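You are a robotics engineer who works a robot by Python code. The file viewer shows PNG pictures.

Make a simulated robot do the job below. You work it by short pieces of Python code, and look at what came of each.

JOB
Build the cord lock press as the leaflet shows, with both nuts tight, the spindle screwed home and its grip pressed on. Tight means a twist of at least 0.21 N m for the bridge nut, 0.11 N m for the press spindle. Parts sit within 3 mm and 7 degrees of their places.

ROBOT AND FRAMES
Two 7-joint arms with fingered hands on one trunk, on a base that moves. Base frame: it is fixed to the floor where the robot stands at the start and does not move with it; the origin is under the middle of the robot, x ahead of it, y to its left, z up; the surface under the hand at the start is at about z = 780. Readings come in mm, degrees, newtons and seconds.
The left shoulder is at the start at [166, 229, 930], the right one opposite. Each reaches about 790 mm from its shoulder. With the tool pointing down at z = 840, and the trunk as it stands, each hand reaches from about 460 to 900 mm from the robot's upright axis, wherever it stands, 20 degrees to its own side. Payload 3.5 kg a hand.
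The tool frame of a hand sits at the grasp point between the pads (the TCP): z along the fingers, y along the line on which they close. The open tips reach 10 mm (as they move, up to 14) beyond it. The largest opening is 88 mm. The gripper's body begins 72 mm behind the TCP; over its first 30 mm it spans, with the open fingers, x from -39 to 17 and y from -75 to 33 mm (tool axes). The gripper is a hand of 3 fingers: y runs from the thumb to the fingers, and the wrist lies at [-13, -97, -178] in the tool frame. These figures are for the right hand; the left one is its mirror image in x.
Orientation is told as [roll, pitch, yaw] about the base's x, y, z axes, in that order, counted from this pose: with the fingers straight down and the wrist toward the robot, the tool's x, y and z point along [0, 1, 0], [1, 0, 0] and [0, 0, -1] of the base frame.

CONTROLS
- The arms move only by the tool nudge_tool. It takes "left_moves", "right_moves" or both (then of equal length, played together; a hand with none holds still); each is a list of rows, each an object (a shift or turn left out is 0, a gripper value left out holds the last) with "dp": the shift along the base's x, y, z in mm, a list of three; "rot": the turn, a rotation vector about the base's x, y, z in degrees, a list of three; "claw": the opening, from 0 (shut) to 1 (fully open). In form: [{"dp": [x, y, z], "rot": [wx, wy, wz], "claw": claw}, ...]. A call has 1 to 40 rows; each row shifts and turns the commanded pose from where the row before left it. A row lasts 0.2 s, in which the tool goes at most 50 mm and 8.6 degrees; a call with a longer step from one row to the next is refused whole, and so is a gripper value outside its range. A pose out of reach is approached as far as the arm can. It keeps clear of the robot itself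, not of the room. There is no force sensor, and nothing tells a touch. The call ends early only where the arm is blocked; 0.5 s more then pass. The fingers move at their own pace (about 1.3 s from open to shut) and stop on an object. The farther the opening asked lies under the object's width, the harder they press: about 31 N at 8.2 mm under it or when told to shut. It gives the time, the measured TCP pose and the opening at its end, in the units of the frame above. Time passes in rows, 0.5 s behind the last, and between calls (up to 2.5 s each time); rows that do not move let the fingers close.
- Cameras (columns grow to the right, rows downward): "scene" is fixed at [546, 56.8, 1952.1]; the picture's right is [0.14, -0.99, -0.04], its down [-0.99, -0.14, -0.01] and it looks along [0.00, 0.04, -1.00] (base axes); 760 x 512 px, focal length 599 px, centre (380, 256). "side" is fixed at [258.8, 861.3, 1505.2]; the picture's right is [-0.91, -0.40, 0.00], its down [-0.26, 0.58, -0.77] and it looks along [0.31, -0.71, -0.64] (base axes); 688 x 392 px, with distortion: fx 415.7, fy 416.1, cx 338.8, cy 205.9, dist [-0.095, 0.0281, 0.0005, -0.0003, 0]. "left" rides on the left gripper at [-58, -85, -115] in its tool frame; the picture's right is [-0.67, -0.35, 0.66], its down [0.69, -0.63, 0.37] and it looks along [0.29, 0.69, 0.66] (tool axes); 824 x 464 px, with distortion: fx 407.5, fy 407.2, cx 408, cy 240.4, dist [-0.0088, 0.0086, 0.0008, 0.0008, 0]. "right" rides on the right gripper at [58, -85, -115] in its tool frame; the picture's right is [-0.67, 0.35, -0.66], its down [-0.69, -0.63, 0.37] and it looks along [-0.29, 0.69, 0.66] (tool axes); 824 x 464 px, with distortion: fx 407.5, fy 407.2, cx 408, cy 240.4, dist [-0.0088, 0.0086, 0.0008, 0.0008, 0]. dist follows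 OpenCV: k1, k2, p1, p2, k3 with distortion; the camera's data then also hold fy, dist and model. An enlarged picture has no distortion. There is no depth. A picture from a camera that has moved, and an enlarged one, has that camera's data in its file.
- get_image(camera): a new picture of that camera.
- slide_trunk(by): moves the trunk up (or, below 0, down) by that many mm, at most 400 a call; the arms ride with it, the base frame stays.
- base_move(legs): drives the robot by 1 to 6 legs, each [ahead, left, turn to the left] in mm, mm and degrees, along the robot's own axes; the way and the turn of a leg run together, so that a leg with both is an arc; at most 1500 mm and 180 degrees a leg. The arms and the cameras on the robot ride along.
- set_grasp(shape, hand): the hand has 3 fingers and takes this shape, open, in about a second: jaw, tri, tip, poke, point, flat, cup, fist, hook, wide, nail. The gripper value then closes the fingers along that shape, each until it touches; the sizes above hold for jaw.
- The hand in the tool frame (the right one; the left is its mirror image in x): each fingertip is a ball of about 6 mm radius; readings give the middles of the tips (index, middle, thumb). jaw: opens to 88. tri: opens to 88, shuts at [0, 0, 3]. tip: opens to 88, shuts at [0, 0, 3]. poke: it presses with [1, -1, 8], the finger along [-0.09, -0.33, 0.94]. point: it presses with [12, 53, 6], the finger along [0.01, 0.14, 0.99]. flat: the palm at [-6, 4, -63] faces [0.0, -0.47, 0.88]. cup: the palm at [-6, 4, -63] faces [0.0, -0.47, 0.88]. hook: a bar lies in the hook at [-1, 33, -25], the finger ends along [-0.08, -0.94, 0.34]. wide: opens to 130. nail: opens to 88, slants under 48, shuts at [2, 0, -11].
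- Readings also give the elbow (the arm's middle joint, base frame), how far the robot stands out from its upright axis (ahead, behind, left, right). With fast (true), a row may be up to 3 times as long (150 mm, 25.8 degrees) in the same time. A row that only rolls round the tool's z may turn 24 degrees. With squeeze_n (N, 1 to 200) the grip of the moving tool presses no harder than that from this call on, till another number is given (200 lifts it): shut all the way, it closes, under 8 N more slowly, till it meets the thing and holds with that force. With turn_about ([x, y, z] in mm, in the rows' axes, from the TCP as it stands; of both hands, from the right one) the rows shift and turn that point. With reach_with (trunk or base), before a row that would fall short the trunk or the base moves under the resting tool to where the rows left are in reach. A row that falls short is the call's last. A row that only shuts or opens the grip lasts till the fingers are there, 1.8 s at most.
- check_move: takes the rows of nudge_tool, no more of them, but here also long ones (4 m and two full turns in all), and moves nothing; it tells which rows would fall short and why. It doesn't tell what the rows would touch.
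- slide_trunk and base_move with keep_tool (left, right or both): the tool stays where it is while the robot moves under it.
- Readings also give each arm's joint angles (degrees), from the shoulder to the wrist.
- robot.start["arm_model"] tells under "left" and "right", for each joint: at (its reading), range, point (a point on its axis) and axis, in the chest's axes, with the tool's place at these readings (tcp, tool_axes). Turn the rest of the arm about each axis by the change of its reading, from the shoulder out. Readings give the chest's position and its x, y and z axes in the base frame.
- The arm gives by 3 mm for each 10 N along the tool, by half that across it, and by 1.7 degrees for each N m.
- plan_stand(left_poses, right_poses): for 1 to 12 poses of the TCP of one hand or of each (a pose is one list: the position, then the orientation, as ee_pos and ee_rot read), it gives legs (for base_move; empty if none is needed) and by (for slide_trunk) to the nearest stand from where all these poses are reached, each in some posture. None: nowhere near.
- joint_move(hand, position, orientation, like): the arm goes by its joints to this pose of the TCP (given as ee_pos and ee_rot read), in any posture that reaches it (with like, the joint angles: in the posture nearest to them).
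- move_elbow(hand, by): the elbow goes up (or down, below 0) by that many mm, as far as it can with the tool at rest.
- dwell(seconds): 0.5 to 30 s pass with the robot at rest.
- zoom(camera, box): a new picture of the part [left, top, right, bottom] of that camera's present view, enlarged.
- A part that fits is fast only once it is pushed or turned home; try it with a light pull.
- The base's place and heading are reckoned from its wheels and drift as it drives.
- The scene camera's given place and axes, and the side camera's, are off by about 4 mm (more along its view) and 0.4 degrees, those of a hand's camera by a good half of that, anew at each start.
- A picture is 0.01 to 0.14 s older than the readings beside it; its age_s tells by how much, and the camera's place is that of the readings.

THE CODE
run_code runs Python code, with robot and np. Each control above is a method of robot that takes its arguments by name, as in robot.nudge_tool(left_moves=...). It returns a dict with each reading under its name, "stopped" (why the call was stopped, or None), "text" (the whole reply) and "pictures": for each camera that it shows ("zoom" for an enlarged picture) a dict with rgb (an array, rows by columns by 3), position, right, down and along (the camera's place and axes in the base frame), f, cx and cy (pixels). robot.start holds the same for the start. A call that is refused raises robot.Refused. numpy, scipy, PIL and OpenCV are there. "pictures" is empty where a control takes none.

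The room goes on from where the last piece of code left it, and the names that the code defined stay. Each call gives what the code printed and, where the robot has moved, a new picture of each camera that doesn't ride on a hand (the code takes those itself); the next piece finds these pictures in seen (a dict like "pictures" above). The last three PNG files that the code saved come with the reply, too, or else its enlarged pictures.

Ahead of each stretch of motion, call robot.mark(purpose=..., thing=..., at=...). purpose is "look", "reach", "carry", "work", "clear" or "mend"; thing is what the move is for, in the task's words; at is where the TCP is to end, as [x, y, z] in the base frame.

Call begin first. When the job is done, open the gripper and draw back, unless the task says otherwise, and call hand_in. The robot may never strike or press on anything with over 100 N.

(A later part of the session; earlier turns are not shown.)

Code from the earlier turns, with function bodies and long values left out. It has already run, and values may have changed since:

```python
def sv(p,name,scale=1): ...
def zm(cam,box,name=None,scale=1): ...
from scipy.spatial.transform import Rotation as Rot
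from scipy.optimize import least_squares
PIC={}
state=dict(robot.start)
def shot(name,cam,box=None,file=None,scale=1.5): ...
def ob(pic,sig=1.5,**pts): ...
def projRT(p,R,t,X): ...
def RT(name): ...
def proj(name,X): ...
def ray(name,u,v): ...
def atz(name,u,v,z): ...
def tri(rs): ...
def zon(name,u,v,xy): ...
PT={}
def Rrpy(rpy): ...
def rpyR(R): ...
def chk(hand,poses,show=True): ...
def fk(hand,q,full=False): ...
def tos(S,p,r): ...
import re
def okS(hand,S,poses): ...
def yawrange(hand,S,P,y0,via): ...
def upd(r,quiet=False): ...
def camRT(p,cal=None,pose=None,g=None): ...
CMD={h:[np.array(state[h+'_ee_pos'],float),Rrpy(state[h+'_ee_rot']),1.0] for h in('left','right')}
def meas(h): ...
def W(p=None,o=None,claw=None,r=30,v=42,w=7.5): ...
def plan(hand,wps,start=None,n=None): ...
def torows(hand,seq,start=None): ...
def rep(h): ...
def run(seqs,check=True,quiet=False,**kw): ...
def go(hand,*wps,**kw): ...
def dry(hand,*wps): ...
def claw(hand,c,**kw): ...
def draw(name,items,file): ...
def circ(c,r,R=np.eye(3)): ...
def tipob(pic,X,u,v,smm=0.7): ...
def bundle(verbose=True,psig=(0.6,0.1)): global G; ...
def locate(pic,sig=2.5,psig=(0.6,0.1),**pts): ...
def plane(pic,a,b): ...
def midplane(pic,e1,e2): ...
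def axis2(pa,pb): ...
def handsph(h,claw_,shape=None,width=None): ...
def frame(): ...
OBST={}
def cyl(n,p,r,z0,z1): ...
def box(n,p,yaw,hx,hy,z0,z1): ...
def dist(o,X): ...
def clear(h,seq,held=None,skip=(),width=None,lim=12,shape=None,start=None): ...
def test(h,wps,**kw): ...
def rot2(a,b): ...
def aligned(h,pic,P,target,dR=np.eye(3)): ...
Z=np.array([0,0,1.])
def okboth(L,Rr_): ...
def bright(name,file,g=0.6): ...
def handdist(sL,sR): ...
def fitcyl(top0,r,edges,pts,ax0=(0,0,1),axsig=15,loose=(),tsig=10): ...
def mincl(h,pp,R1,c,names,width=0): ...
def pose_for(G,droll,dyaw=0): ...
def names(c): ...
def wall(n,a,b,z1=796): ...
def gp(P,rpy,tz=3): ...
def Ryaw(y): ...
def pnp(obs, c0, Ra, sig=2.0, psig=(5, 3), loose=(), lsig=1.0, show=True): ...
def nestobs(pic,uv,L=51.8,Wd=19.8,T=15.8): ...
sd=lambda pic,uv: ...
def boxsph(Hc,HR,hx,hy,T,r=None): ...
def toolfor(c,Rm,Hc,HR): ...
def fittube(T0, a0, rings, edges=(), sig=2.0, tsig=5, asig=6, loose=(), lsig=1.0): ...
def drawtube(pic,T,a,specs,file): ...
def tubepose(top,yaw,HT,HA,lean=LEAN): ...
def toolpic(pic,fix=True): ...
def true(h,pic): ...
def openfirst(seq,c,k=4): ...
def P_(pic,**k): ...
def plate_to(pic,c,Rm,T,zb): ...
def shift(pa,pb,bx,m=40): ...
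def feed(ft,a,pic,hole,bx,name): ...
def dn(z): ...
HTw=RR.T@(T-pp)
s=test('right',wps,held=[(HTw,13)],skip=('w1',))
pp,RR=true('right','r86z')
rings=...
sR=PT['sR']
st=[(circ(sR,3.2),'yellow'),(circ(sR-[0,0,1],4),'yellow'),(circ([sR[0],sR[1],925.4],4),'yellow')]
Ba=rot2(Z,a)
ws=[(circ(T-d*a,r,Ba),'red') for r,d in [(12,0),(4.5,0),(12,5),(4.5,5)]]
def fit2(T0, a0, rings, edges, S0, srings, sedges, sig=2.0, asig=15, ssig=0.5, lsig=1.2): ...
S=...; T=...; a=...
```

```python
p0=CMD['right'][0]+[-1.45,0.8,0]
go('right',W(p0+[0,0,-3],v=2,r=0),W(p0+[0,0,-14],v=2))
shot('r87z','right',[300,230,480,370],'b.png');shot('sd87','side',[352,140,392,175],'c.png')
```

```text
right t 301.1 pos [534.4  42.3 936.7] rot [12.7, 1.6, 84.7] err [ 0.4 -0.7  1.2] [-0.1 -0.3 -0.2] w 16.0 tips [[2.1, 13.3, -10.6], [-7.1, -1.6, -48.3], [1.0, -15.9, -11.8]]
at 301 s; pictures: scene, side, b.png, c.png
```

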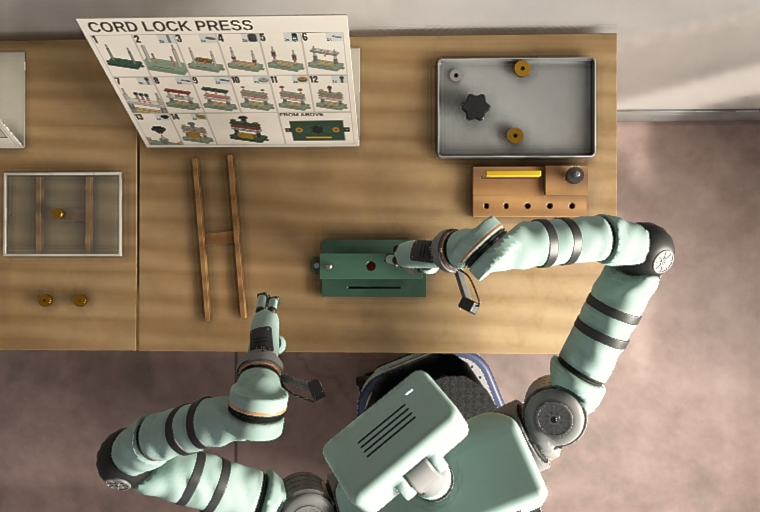

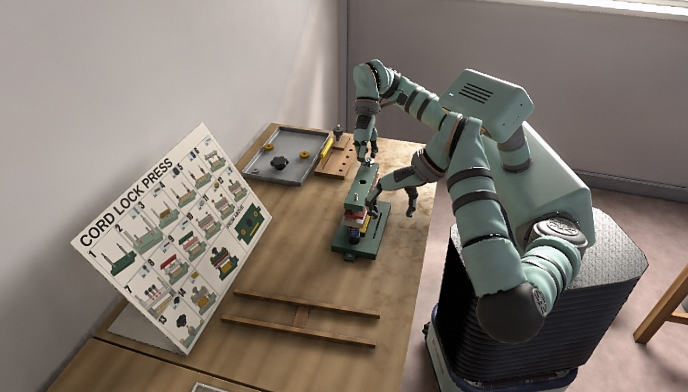

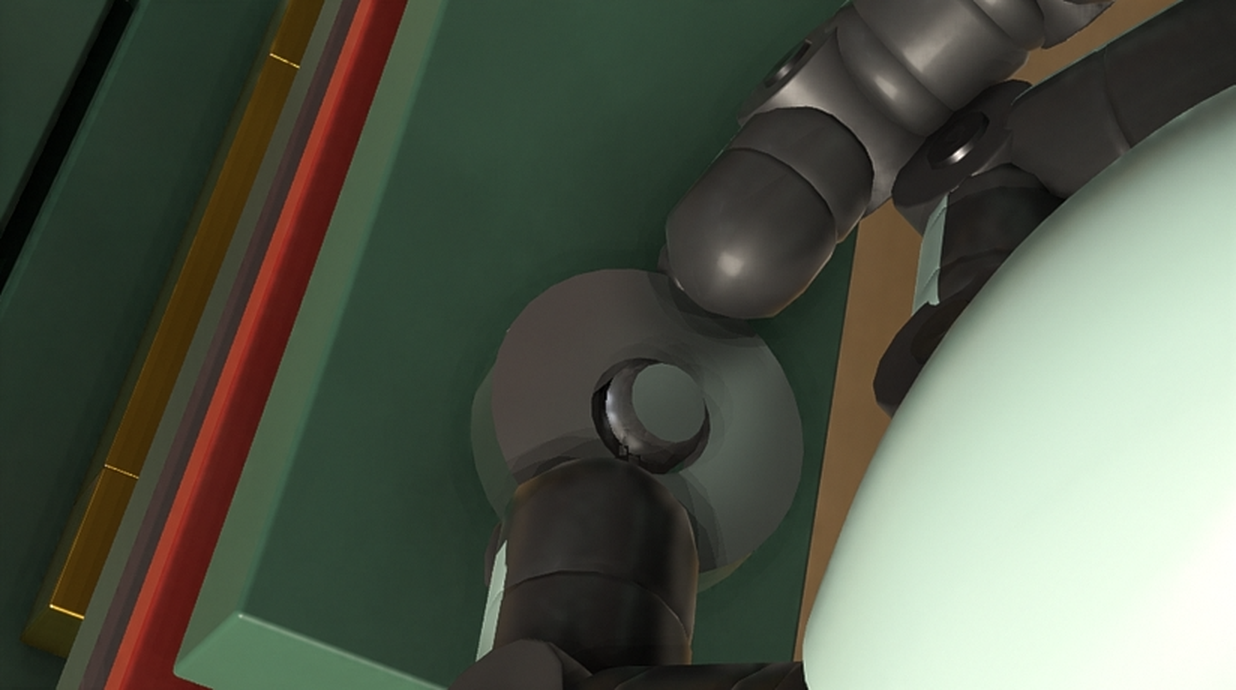

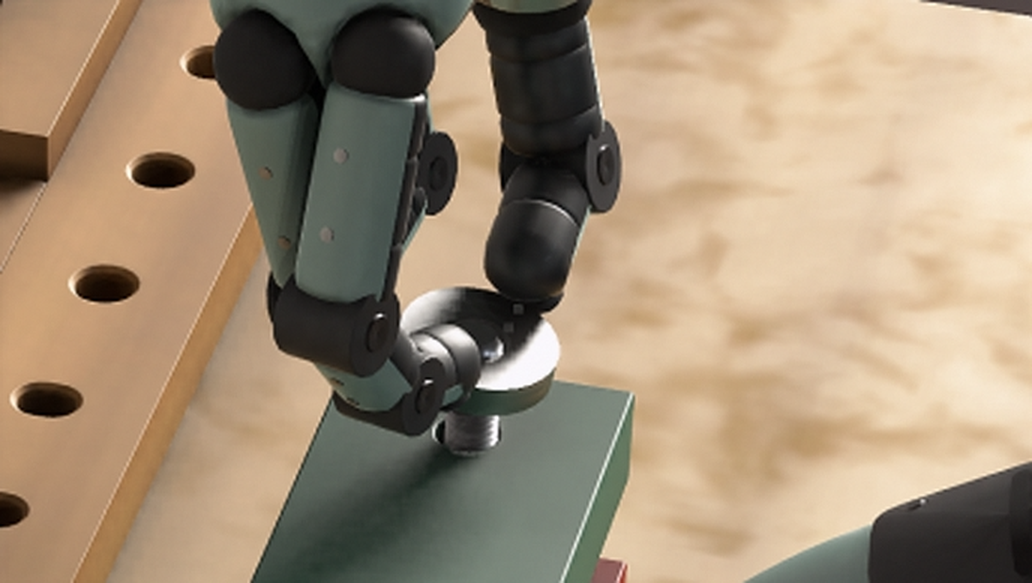

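```python
go('right',W(CMD['right'][0]+[0,0,-8.5],v=4))
robot.mark(purpose='clear',thing='washer',at=(CMD['right'][0]+[0,0,30]).round().tolist())
claw('right',0.36)
shot('r88z','right',[300,230,480,370],'b.png');shot('sd88','side',[352,140,392,175],'c.png')
def intool(pic,u,v,x):
    p,R=true(PIC[pic]['cam'],pic);t,d=ray(pic,u,v);t=R.T@(t-p);d=R.T@d;return (t+d*(x-t[0])/d[0]).round(1)
print('index DIP',intool('r83z',788,60,8.5),'thumb IP',intool('r82y',425,415,8.5))
for k in ['tw0','tw1','tw2','tw3']: print(OBST[k],dist(OBST[k],np.array([PT['w2']])))
```

```text
right t 302.2 pos [534.7  43.2 927.6] rot [12.7, 1.6, 84.7] err [0.7 0.2 0.6] [-0.1 -0.3 -0.2] w 15.8 tips [[2.1, 13.3, -10.6], [-7.1, -1.6, -48.3], [1.0, -15.9, -11.8]]
right t 303.4 pos [534.6  43.2 927.7] rot [12.7, 1.6, 84.7] err [0.6 0.2 0.7] [-0.1 -0.3 -0.2] w 30.7 tips [[1.3, 21.4, -10.4], [-7.4, -2.9, -41.1], [0.9, -21.9, -11.1]]
index DIP [  8.5  26.8 -15.1] thumb IP [  8.5 -42.3 -19.7]
('b', array([ 958.5, -102.5]), np.float64(-1.4326979243847533), np.float64(148.9177625402692), 2, 779, 799) [27.67308777]
('b', array([ 885.5, -263. ]), np.float64(-3.003440899825465), np.float64(94.39941737108339), 2, 779, 799) [260.97862818]
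('b', array([ 771.5, -128.5]), np.float64(1.70889472920504), np.float64(148.9177625402692), 2, 779, 799) [157.12574671]
('b', array([844.5,  32. ]), np.float64(0.1381517537643281), np.float64(94.39941737108339), 2, 779, 799) [32.85689648]
at 303 s; pictures: scene, side, b.png, c.png
```

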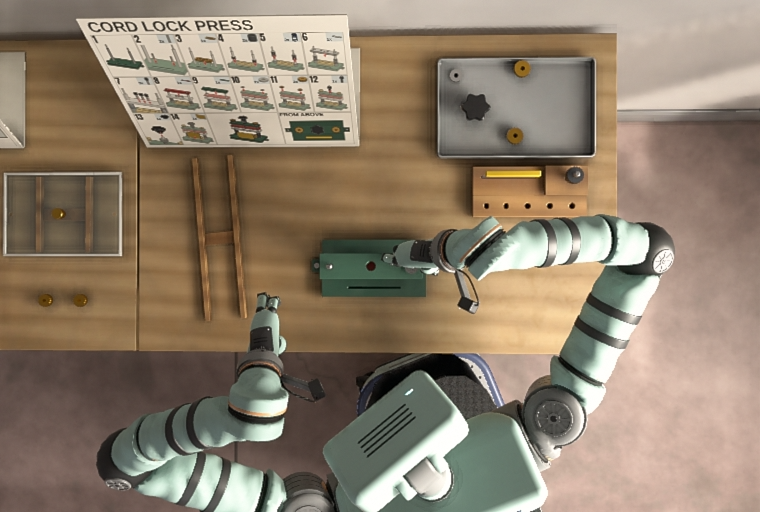

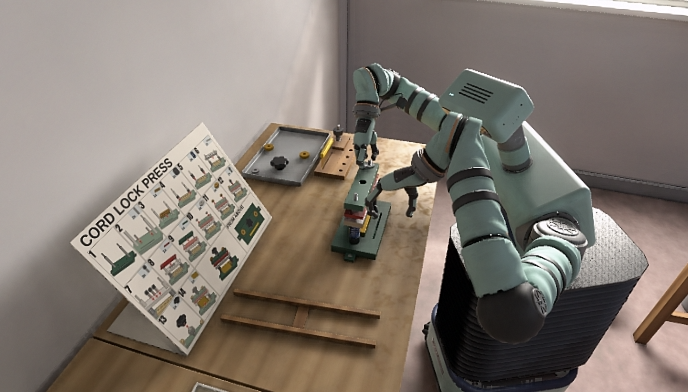

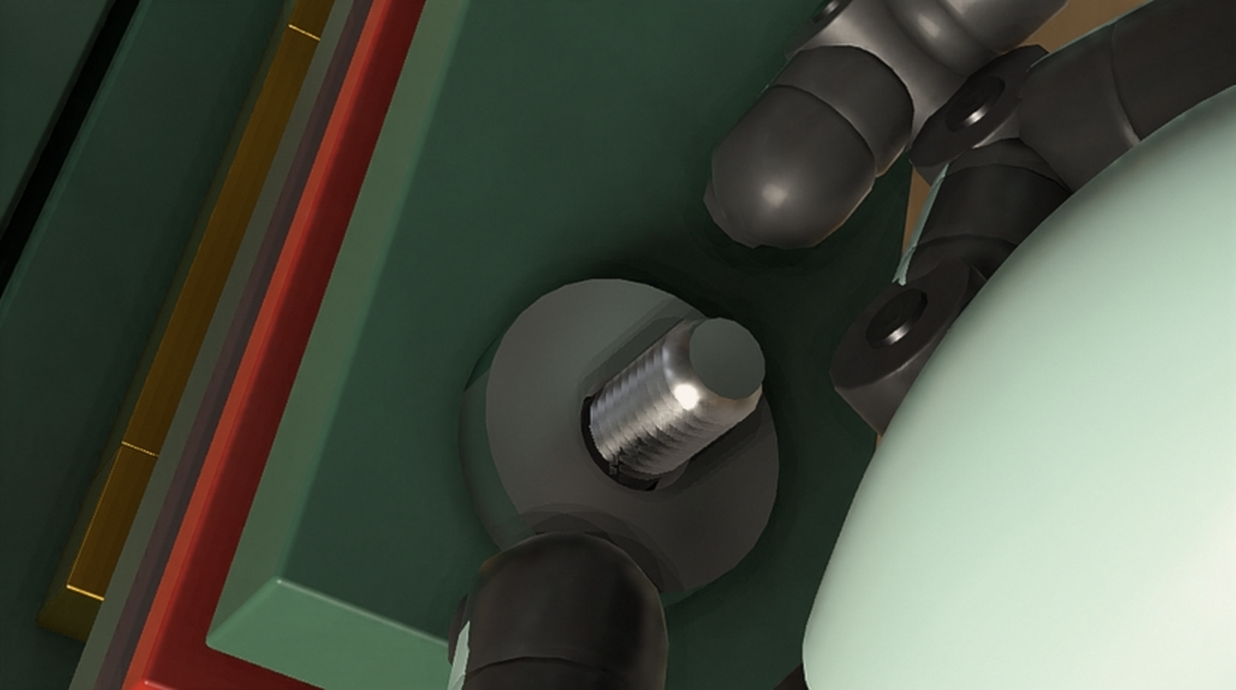

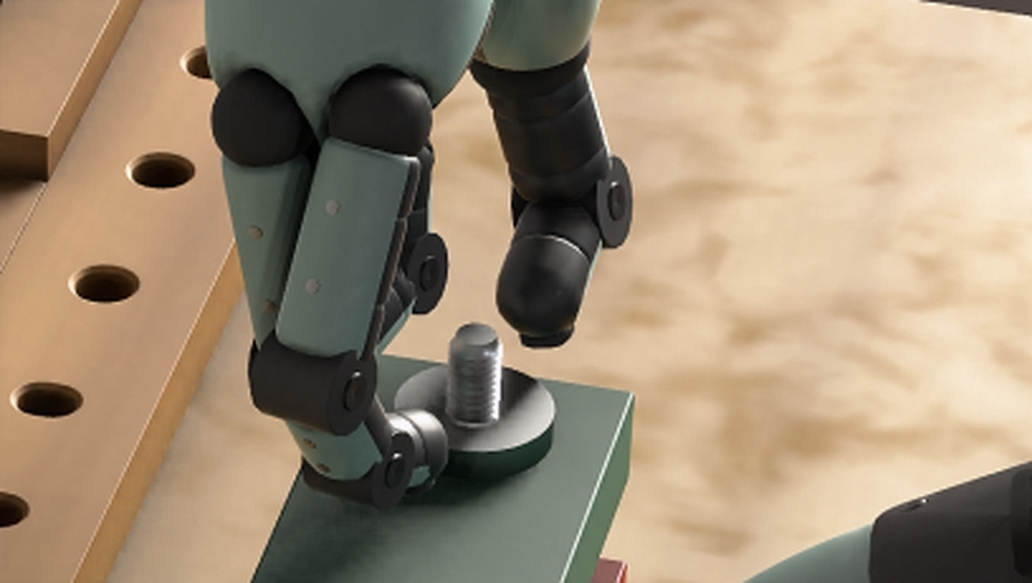

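```python
OBST.pop('w1',None);cyl('wR',PT['sR'],12,925,930.4)
p3,R3=true('right','r83z')
T3,a3=fittube(p3+R3@[0.5,-1,-7],Z,[('r83z',12,0,[(640,249),(580,272),(545,365),(553,450),(790,350),(803,440),(790,520),(750,568)]),('r83z',4.5,0,[(665,348),(630,395),(645,445),(692,473),(727,420),(705,365)]),('r83z',12,5,[(520,310),(505,385),(520,460)])],asig=3)
print('washer top in tool, nails on floor',R3.T@(T3-p3))
Rw=Rrpy([0,0,85]);pH=PT['w2']-Rw@[1,22.8-2.5,0];pH[2]=791
p0=CMD['right'][0]
wps=[W(p0+[4,0,40],r=25,v=20),W([760,20,930],Rw,0.39,r=90),W(pH+[-5,0,60],r=35),W(pH+[0,0,12],v=25,r=5),W(pH,v=8)]
s=test('right',wps);print(pH)
```

```text
top [ 811.56 -200.84  789.84] tilt xy [-0.4 -1. ] sd [0.33 0.43 0.59] [0.9 0.9] res [-1.2  1.7 -0.2  1.2  2.7 -1.3  0.2  1.  -0.6  0.7  0.7  0.9 -1.1 -1.   3.1 -1.3 -4.6] off []
washer top in tool, nails on floor [ 0.3667623   0.03708366 -8.70042196]
rows 16 near: {'studR': (10.6, 'thumb', 1), 'bridge': (-5.7, 'index', 0), 'wR': (2.8, 'thumb', 0), 'w2': (-5.8, 'index', 15), 'table': (2.5, 'thumb', 15)}
right hand would fall short: row 12 (row 12: the arm is stretched; short by 23.0 mm and 0.0 degrees; no clear posture reaches the last pose from here; it does with the base 100.0 mm ahead and 0.0 to the left; it does with the tool turned by [19.0, -23.0, 0.0] degrees about the base axes; with reach_with the robot looks for a place from which the rows are in reach)
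[912.63496    -13.92131313 791.        ]
at 303 s; pictures: scene, side
```

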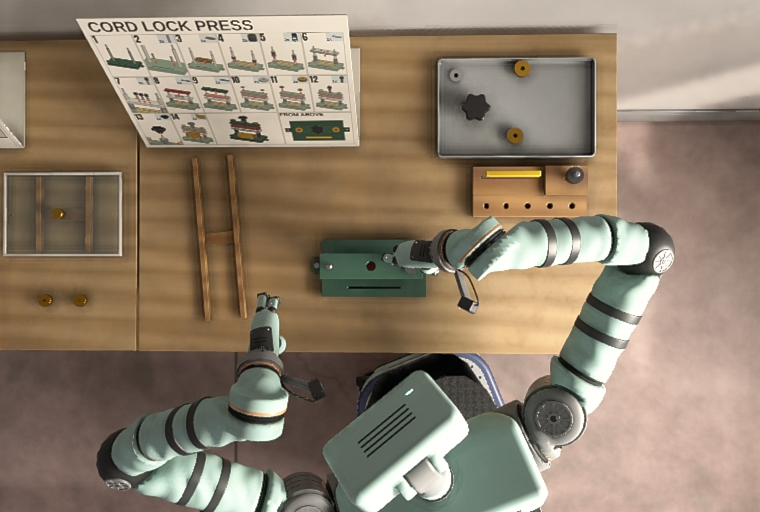

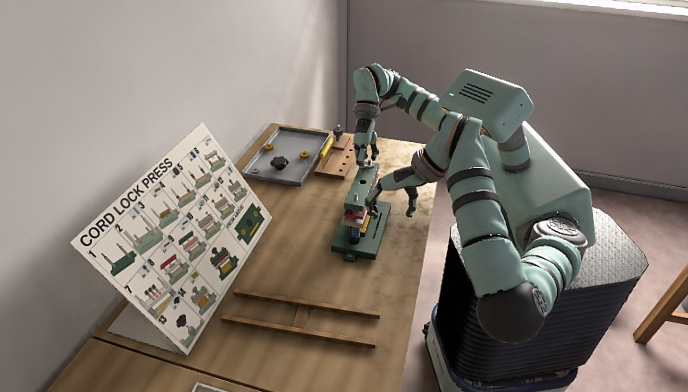

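```python
def reach1(h,poses):
    p,R=meas(h);rows=[]
    for q,R2 in poses:
        R2=R2 if np.ndim(R2)==2 else Rrpy(R2)
        rows.append({'dp':(np.array(q)-p).tolist(),'rot':np.degrees(Rot.from_matrix(R2@R.T).as_rotvec()).tolist()});p=np.array(q,float);R=R2
    t=robot.check_move(**{h+'_moves':rows})['text'].split('\n')[0]
    if 'every row' in t: return 'ok'
    m=re.search(r'short: (row [\d, ]+) \(row \d+: ([^;]*);( short by [\d.]+ mm)?',t)
    return m.group(1)+' '+m.group(2)[:22]+(m.group(3) or '') if m else t[:80]
for nm,z in(('w2',780),('n2',795)):
  for yaw in (-20,0,15,30,45,55,65,75,85,98):
    out=[]
    for lean in(0,-10):
        R1=Rrpy([0,0,yaw]);R1=Rot.from_rotvec(R1[:,1]*np.radians(lean)).as_matrix()@R1
        P=np.array([PT[nm][0],PT[nm][1],z])
        out.append(reach1('right',[([640,30,960],[0,0,70]),(P+[-30,0,60],R1),(P+[0,0,25],R1),(P,R1)]))
    print(nm,yaw,out)
```

```text
w2 -20 ['ok', 'ok']
w2 0 ['ok', 'ok']
w2 15 ['ok', 'ok']
w2 30 ['ok', 'ok']
w2 45 ['ok', 'ok']
w2 55 ['ok', 'ok']
w2 65 ['ok', 'ok']
w2 75 ['row 3, 4 the arm is stretched short by 9.0 mm', 'ok']
w2 85 ['row 3, 4 the arm is stretched short by 42.0 mm', 'ok']
w2 98 ['row 2, 3, 4 the arm is stretched short by 22.0 mm', 'row 3, 4 the arm is stretched short by 24.0 mm']
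n2 -20 ['ok', 'ok']
n2 0 ['ok', 'ok']
n2 15 ['ok', 'ok']
n2 30 ['ok', 'ok']
n2 45 ['ok', 'ok']
n2 55 ['ok', 'ok']
n2 65 ['ok', 'ok']
n2 75 ['row 3, 4 the arm is stretched short by 32.0 mm', 'ok']
n2 85 ['row 2, 3, 4 the arm is stretched short by 12.0 mm', 'row 3 the arm is stretched short by 5.0 mm']
n2 98 ['row 2, 3, 4 the arm is stretched short by 35.0 mm', 'row 3, 4 the arm is stretched short by 47.0 mm']
at 303 s; pictures: scene, side
```

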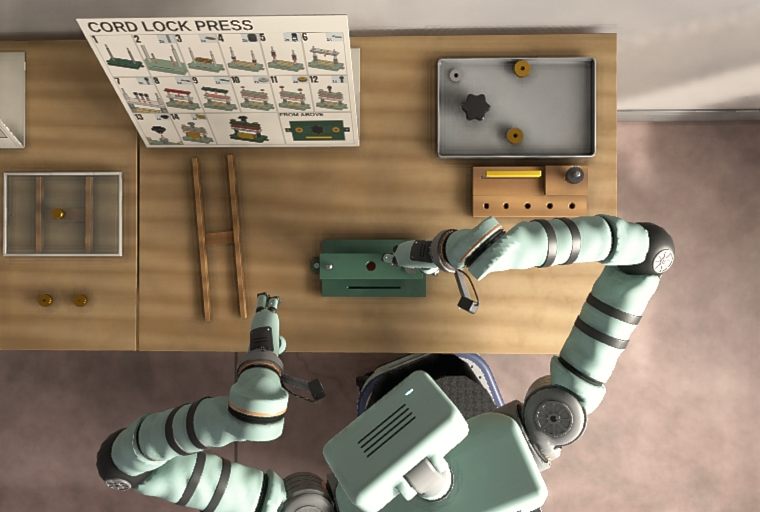

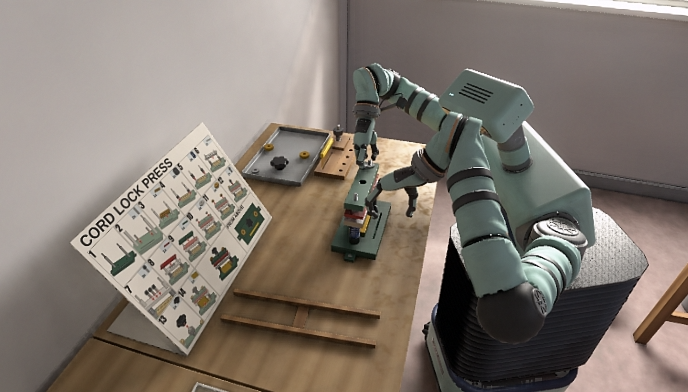

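```python
Rw=Rrpy([0,0,0]);pH=PT['w2']-Rw@[1,22.8-2.5,0];pH[2]=791
p0=CMD['right'][0]
wps=[W(p0+[4,0,40],r=25,v=20),W([760,20,930],[0,0,25],0.39,r=90,w=8.3),W(pH+[-5,0,60],Rw,r=35,w=8.3),W(pH+[0,0,12],v=25,r=5),W(pH,v=8)]
s=test('right',wps);print(pH)
robot.mark(purpose='reach',thing='washer',at=pH.round(1).tolist())
run({'right':s})
shot('r89','right',None,'a.png');shot('r89z','right',[320,180,500,320],'b.png');shot('sd89','side',[240,145,290,190],'c.png')
```

```text
rows 18 near: {'studR': (10.6, 'thumb', 1), 'bridge': (-5.8, 'index', 0), 'wR': (2.8, 'thumb', 0), 'grip': (8.5, 'thumb', 16), 'w2': (-5.8, 'index', 17), 'table': (2.5, 'thumb', 17), 'tw0': (11.0, 'index', 17)}
every row is in reach
[893.10802688   5.38859498 791.        ]
right t 307.6 pos [892.7   3.9 792.1] rot [0.0, 0.2, -0.1] err [-0.4 -1.5  1.1] [ 0.   0.2 -0.1] w 33.3 tips [[1.8, 22.8, -10.0], [-6.7, -3.1, -39.4], [1.0, -24.0, -11.6]]
at 308 s; pictures: scene, side, a.png, b.png, c.png
```

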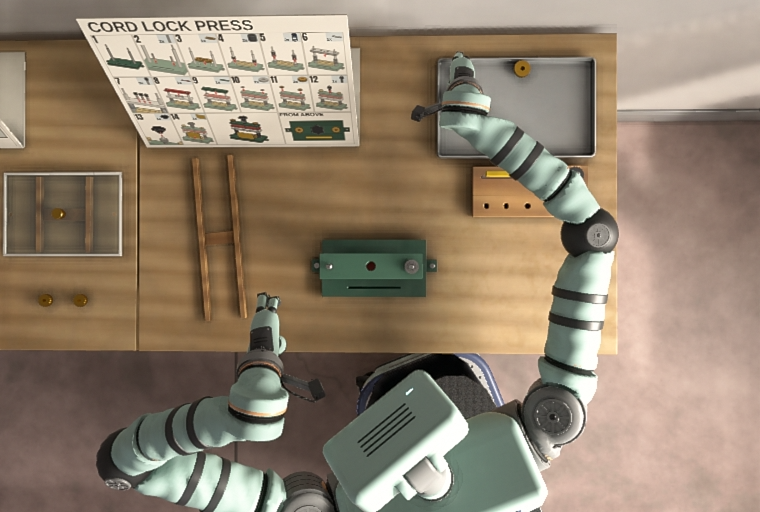

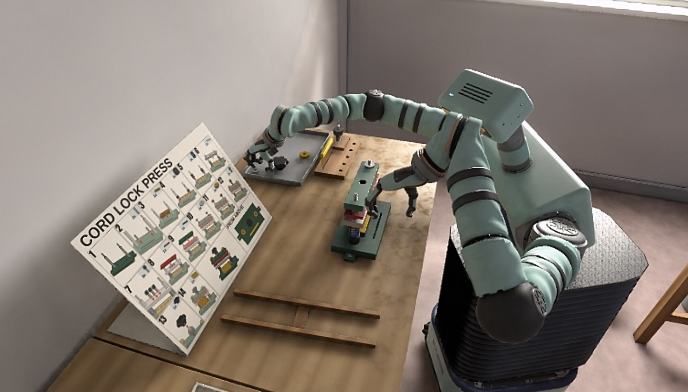

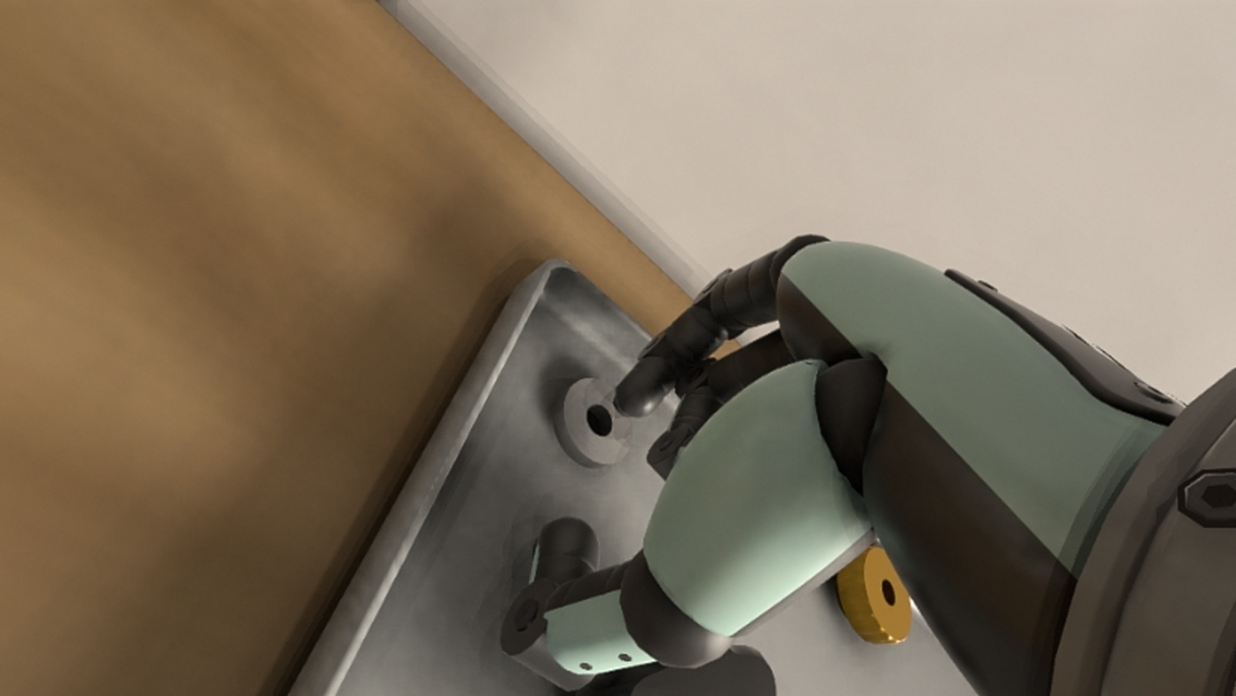

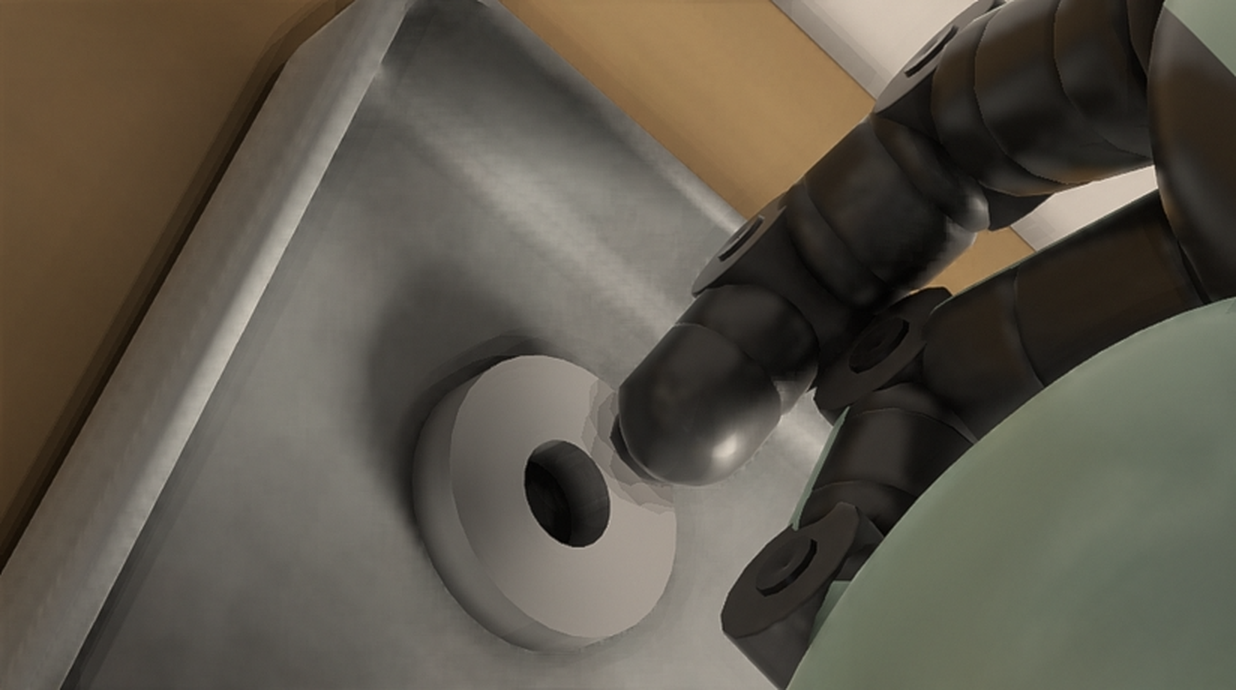

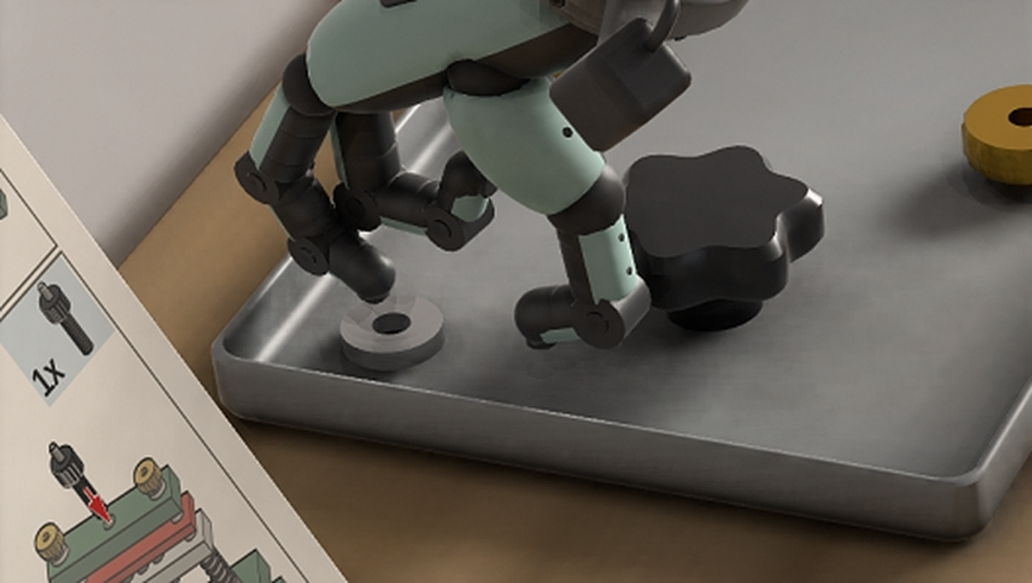

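```python
pp,RR=true('right','r89z')
T,a=fittube(PT['w2'],Z,[('r89z',12,0,[(530,355),(480,374),(451,445),(465,530),(520,610),(590,637),(650,610),(676,540)]),('r89z',4.5,0,[(557,440),(530,460),(526,490),(545,530),(578,547),(603,530),(609,500),(590,458)]),('r89z',12,5,[(428,415),(414,480),(435,560),(490,628),(540,650)]),('sd89',0,0,[(392.5,323)])],asig=1,loose=['sd89'])
print(RR.T@(T-pp),pp-CMD['right'][0])
tips=np.array(state['right_fingertips']);nl=pp+RR@(tips[0]+[0,-3,6.5])
draw('r89z',[(pp+RR@tips[0],'yellow'),(np.array([nl+RR@[3.5,0,0],nl-RR@[3.5,0,0]]),'cyan')],'b.png');draw('sd89',[(pp+RR@tips[0],'yellow'),(pp+RR@tips[2],'yellow'),(np.array([nl+RR@[3.5,0,0],nl-RR@[3.5,0,0]]),'cyan'),(circ(T,12),'red')],'c.png')
```

```text
top [912.69   4.98 787.05] tilt xy [-0.1 -0.2] sd [0.47 0.26 0.57] [0.7 0.6] res [-0.1  1.2  0.2 -0.1  1.   0.5  0.2  0.2 -0.  -0.6  0.1  0.4  0.8 -0.3 -0.1 -0.4  0.7 -0.4 -1.5 -0.9 -0.2  0.5  0.1] off [0.9 0.5 0.3]
[ 1.66178344 20.60493194  3.31431346] [-1.00818376 -1.98646513 -0.5359684 ]
at 308 s; pictures: b.png, c.png
```

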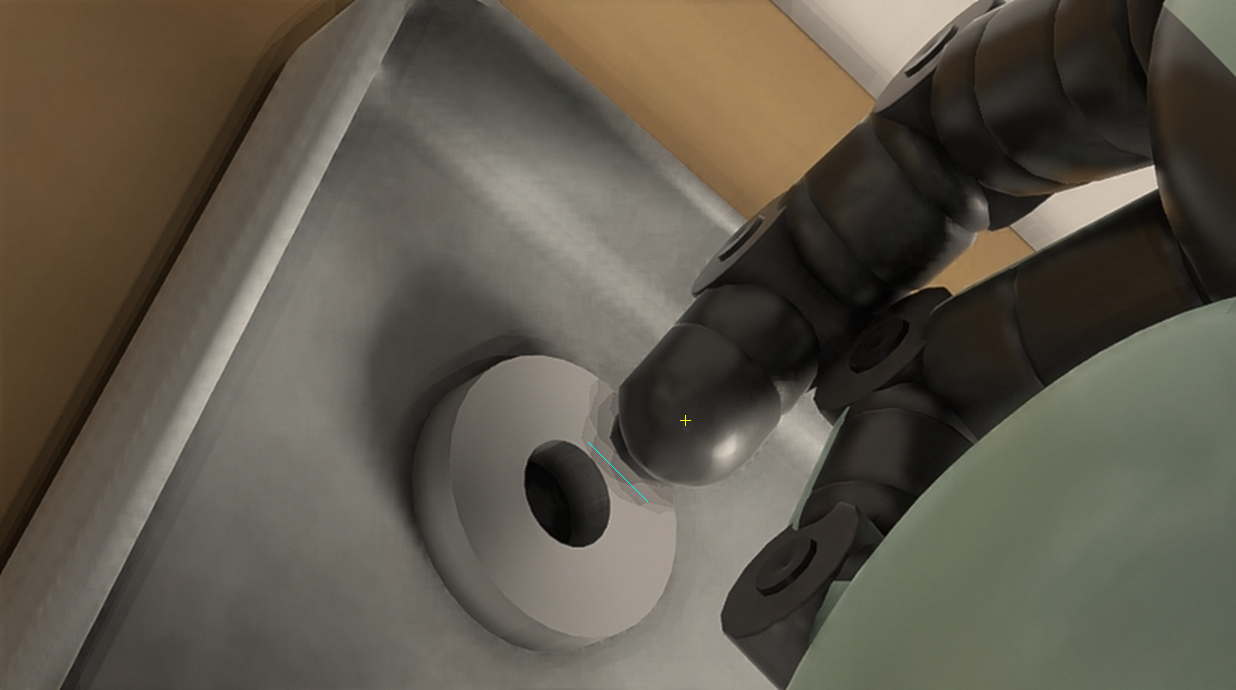

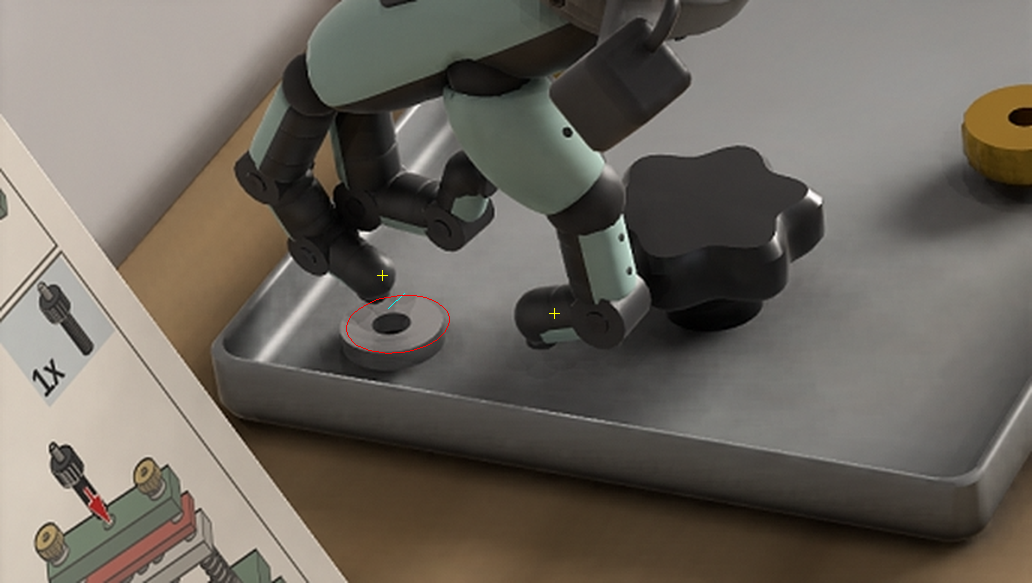

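```python
p0=CMD['right'][0]+[-1.6,0,0]
robot.mark(purpose='work',thing='washer',at=(p0+[-25,0,-8.8]).round(1).tolist())
go('right',W(p0+[0,0,-4],v=4,r=1),W(p0+[0,0,-8.8],v=2.5,r=0.5),W(p0+[-25,0,-8.8],v=5))
shot('r90z','right',[320,180,500,320],'a.png');shot('sd90','side',[240,145,290,190],'c.png')
```

```text
right t 310.1 pos [866.9   5.3 783.8] rot [0.1, 0.0, -0.1] err [ 0.4 -0.1  1.6] [ 0.1 -0.  -0.1] w 33.6 tips [[1.8, 22.8, -10.0], [-6.7, -3.1, -39.4], [1.0, -24.0, -11.6]]
at 310 s; pictures: scene, side, a.png, c.png
```

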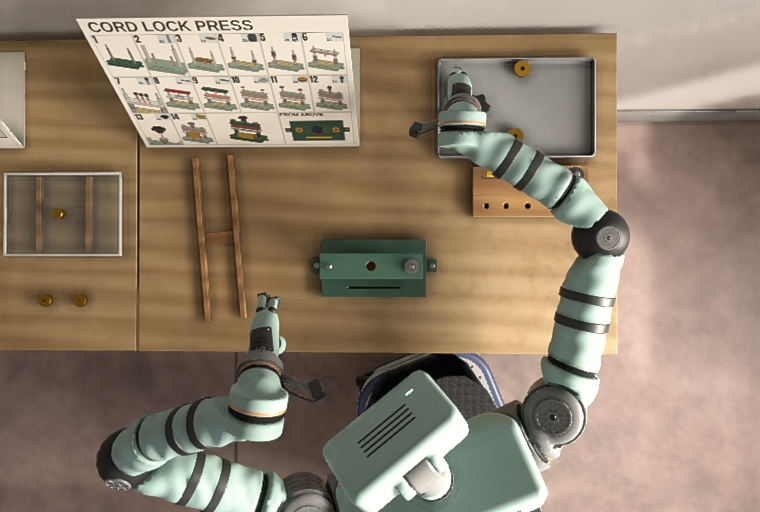

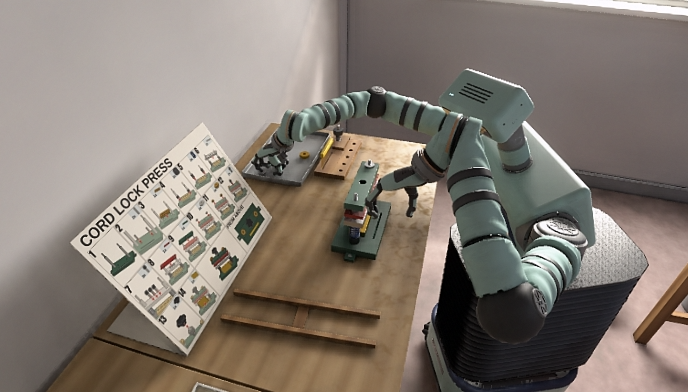

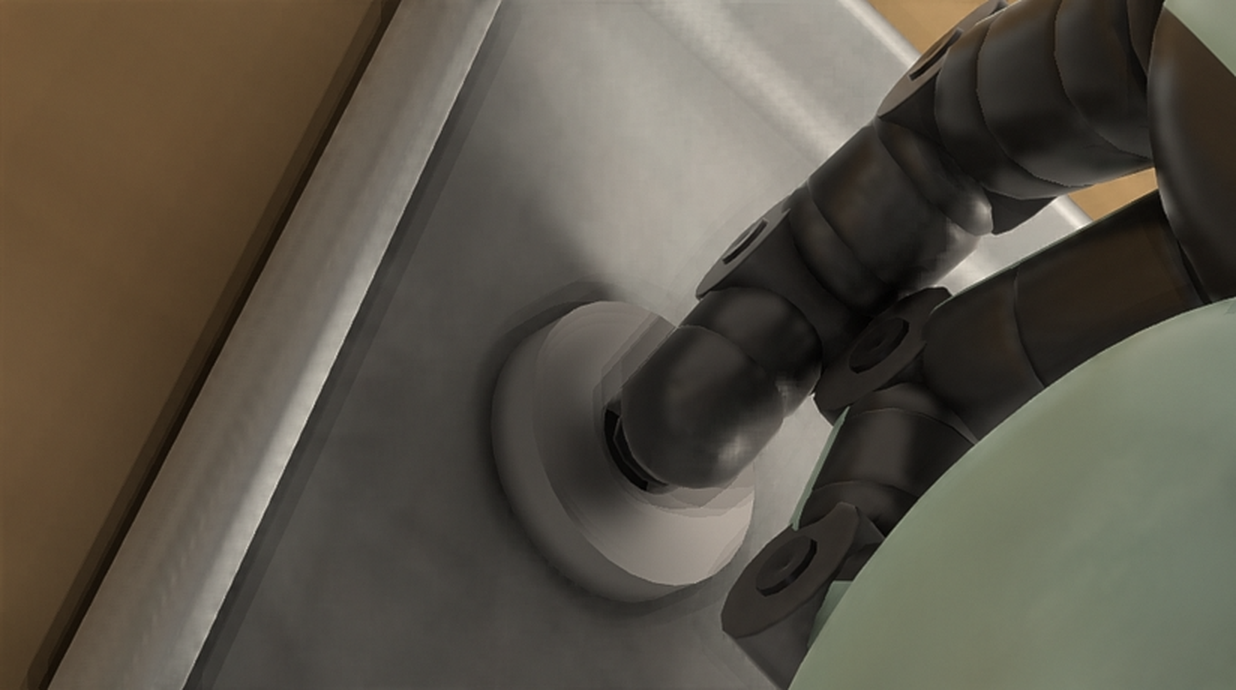

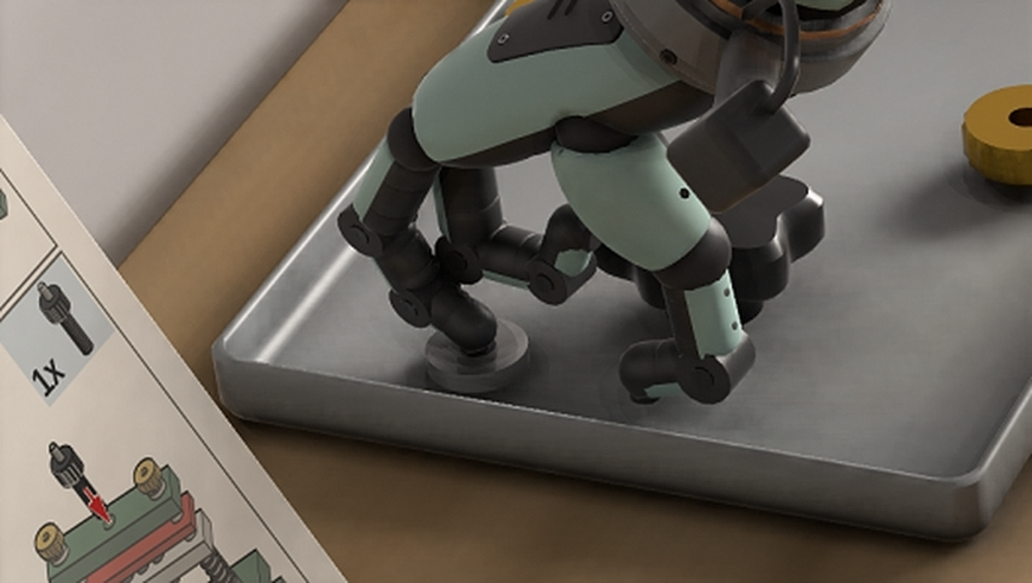

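```python
pp,RR=true('right','r90z')
T,a=fittube(PT['w2']-[21,0,0],Z,[('r90z',12,0,[(603,301),(560,318),(533,395),(548,480),(605,560),(680,585),(730,562),(753,500)]),('r90z',12,5,[(503,365),(492,420),(510,500),(560,570),(620,600)])],asig=1)
wt=RR.T@(T-pp);print(wt,pp-CMD['right'][0])
p0=CMD['right'][0].copy();pG=p0+RR@[wt[0]-1.7,wt[1]+0.9,0];pG[2]=778.6;print(pG)
robot.mark(purpose='reach',thing='washer',at=pG.round(1).tolist())
go('right',W(p0+[0,0,7],v=4,r=3),W([pG[0],pG[1],p0[2]+7],v=9,r=3),W(pG+[0,0,4],v=4))
shot('r91z','right',[300,230,480,370],'a.png');shot('sd91','side',[240,145,290,190],'c.png')
```

```text
top [888.5    5.51 789.05] tilt xy [-0.4 -0.4] sd [0.54 0.3  0.62] [0.7 0.6] res [-0.3  0.9 -0.7  0.4  1.4 -0.   0.6 -0.3  0.5 -0.3 -0.8 -0.5 -0.3] off []
[ 1.41334082 23.38763901 -4.83550816] [-1.39915973 -1.24061975  2.00945128]
[890.79495298   5.04693492 778.6       ]
right t 311.9 pos [890.7   5.5 782.6] rot [0.0, 0.2, -0.1] err [-0.1  0.5  0. ] [ 0.   0.2 -0.1] w 33.6 tips [[1.8, 22.8, -10.0], [-6.7, -3.1, -39.4], [0.2, -23.8, -11.3]]
at 312 s; pictures: scene, side, a.png, c.png
```

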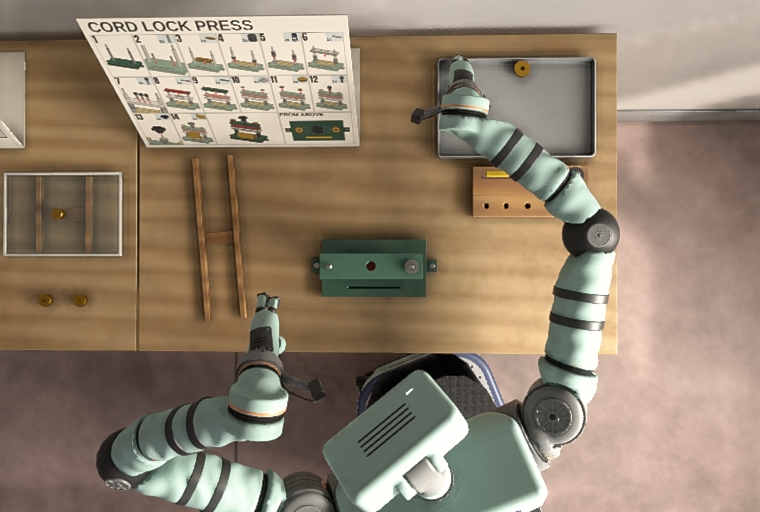

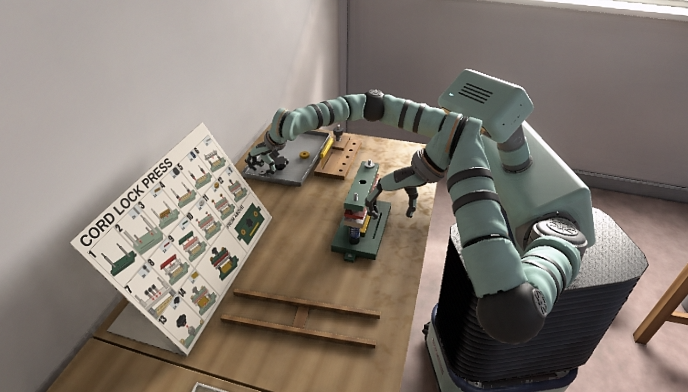

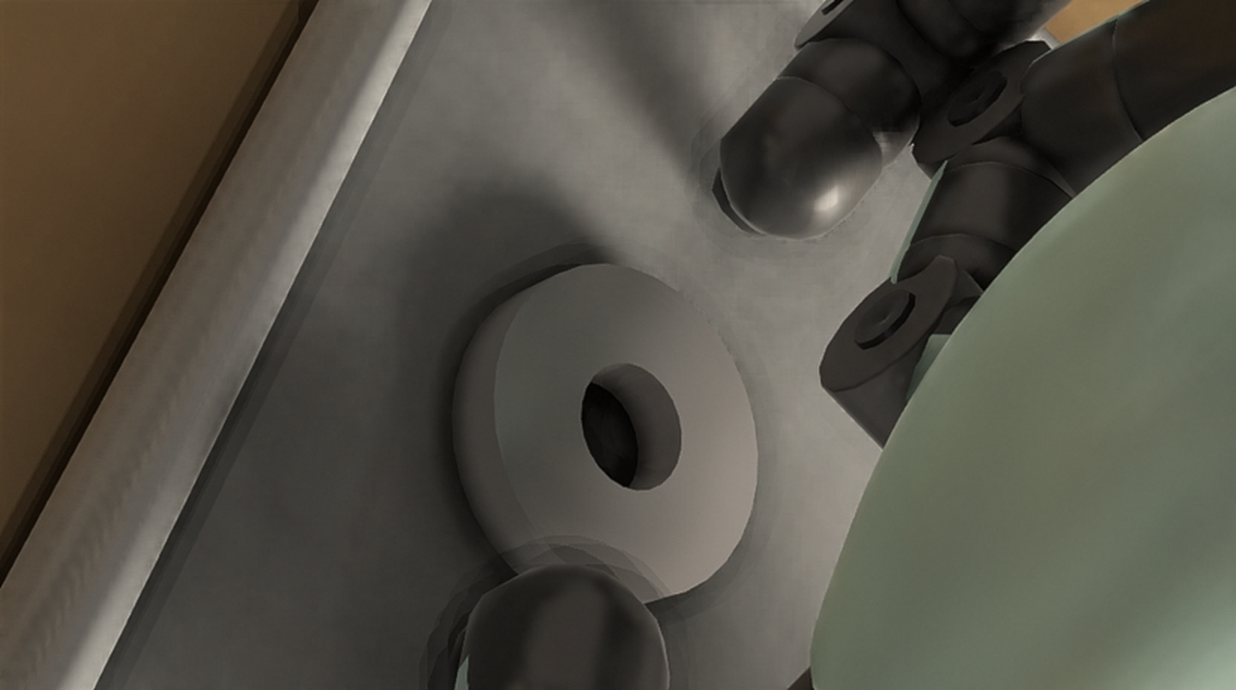

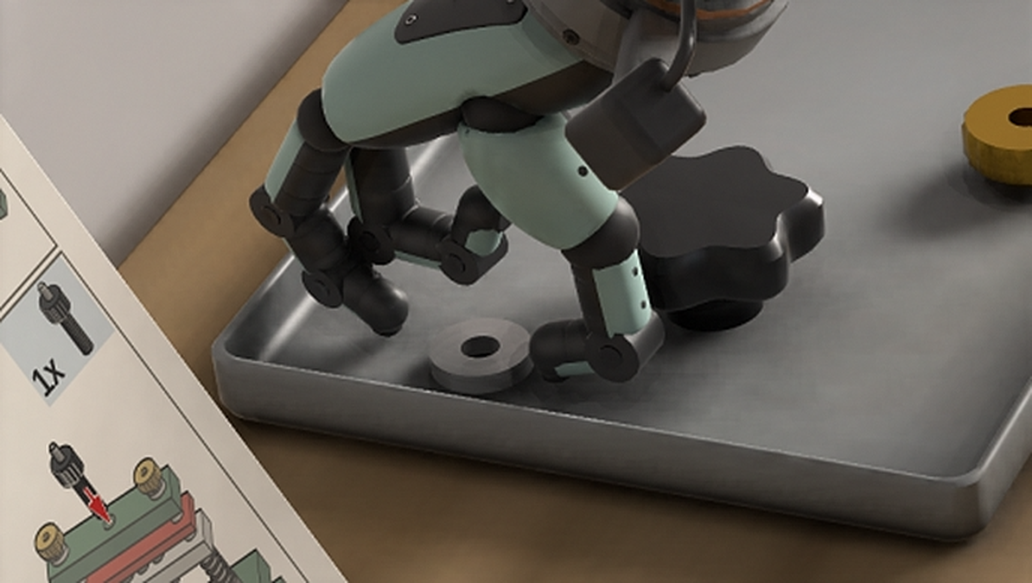

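```python
pp,RR=true('right','r91z')
T,a=fittube(pp+RR@[1.7,-1,-5],Z,[('r91z',12,0,[(605,264),(545,283),(505,340),(495,405),(512,480),(680,295),(735,365),(757,450),(745,535),(700,584)]),('r91z',4.5,0,[(622,363),(592,378),(582,415),(602,468),(640,490),(671,472),(681,432),(660,381)]),('r91z',12,5,[(470,345),(453,410),(465,490),(500,555)])],asig=1)
wt=RR.T@(T-pp);print(wt)
pG=CMD['right'][0]+RR@[wt[0]-1.7,wt[1]+0.9,wt[2]+5+6.0];print(pG)
if abs(pG[2]-778.6)<1.5 and np.linalg.norm(pG[:2]-CMD['right'][0][:2])<3:
    go('right',W(pG,v=2.5))
    claw('right',0,squeeze_n=5)
    robot.mark(purpose='carry',thing='washer',at=[516.6,180.7,927])
    go('right',W(CMD['right'][0]+[0,0,32],v=8))
    shot('r92z','right',[300,230,480,370],'a.png');shot('sd92','side',[240,140,290,185],'c.png')
```

```text
top [889.63   5.46 787.74] tilt xy [0.5 0.1] sd [0.37 0.25 0.51] [0.6 0.6] res [-0.  -0.2 -0.2  0.1 -0.7 -0.4 -0.1 -0.3  0.9 -0.2  0.5  0.9  0.4  0.1  0.5 -0.4  0.   0.6 -0.5 -0.   0.   0.5] off []
[ 1.8034838  -1.95335255 -5.98821456]
[889.71756989   5.14718134 777.59325953]
right t 312.8 pos [890.    4.1 779.7] rot [0.1, 0.1, -0.2] err [ 0.3 -1.   2.1] [ 0.1  0.1 -0.2] w 34.3 tips [[0.5, 22.5, -10.4], [-6.7, -3.1, -39.4], [0.2, -23.8, -11.3]]
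right t 313.5 pos [890.2   3.3 780.1] rot [0.1, 0.1, -0.1] err [ 0.5 -1.8  2.5] [ 0.1  0.1 -0.1] w 25.3 tips [[2.3, 17.7, -10.8], [-6.7, -3.1, -39.4], [1.1, -19.4, -11.1]]
right t 315.2 pos [891.2   5.7 810.2] rot [0.0, 0.2, -0.1] err [1.5 0.6 0.6] [ 0.   0.2 -0.1] w 16.0 tips [[1.6, 13.1, -9.5], [-6.9, -2.8, -47.4], [2.7, -17.3, -11.8]]
at 315 s; pictures: scene, side, a.png, c.png
```

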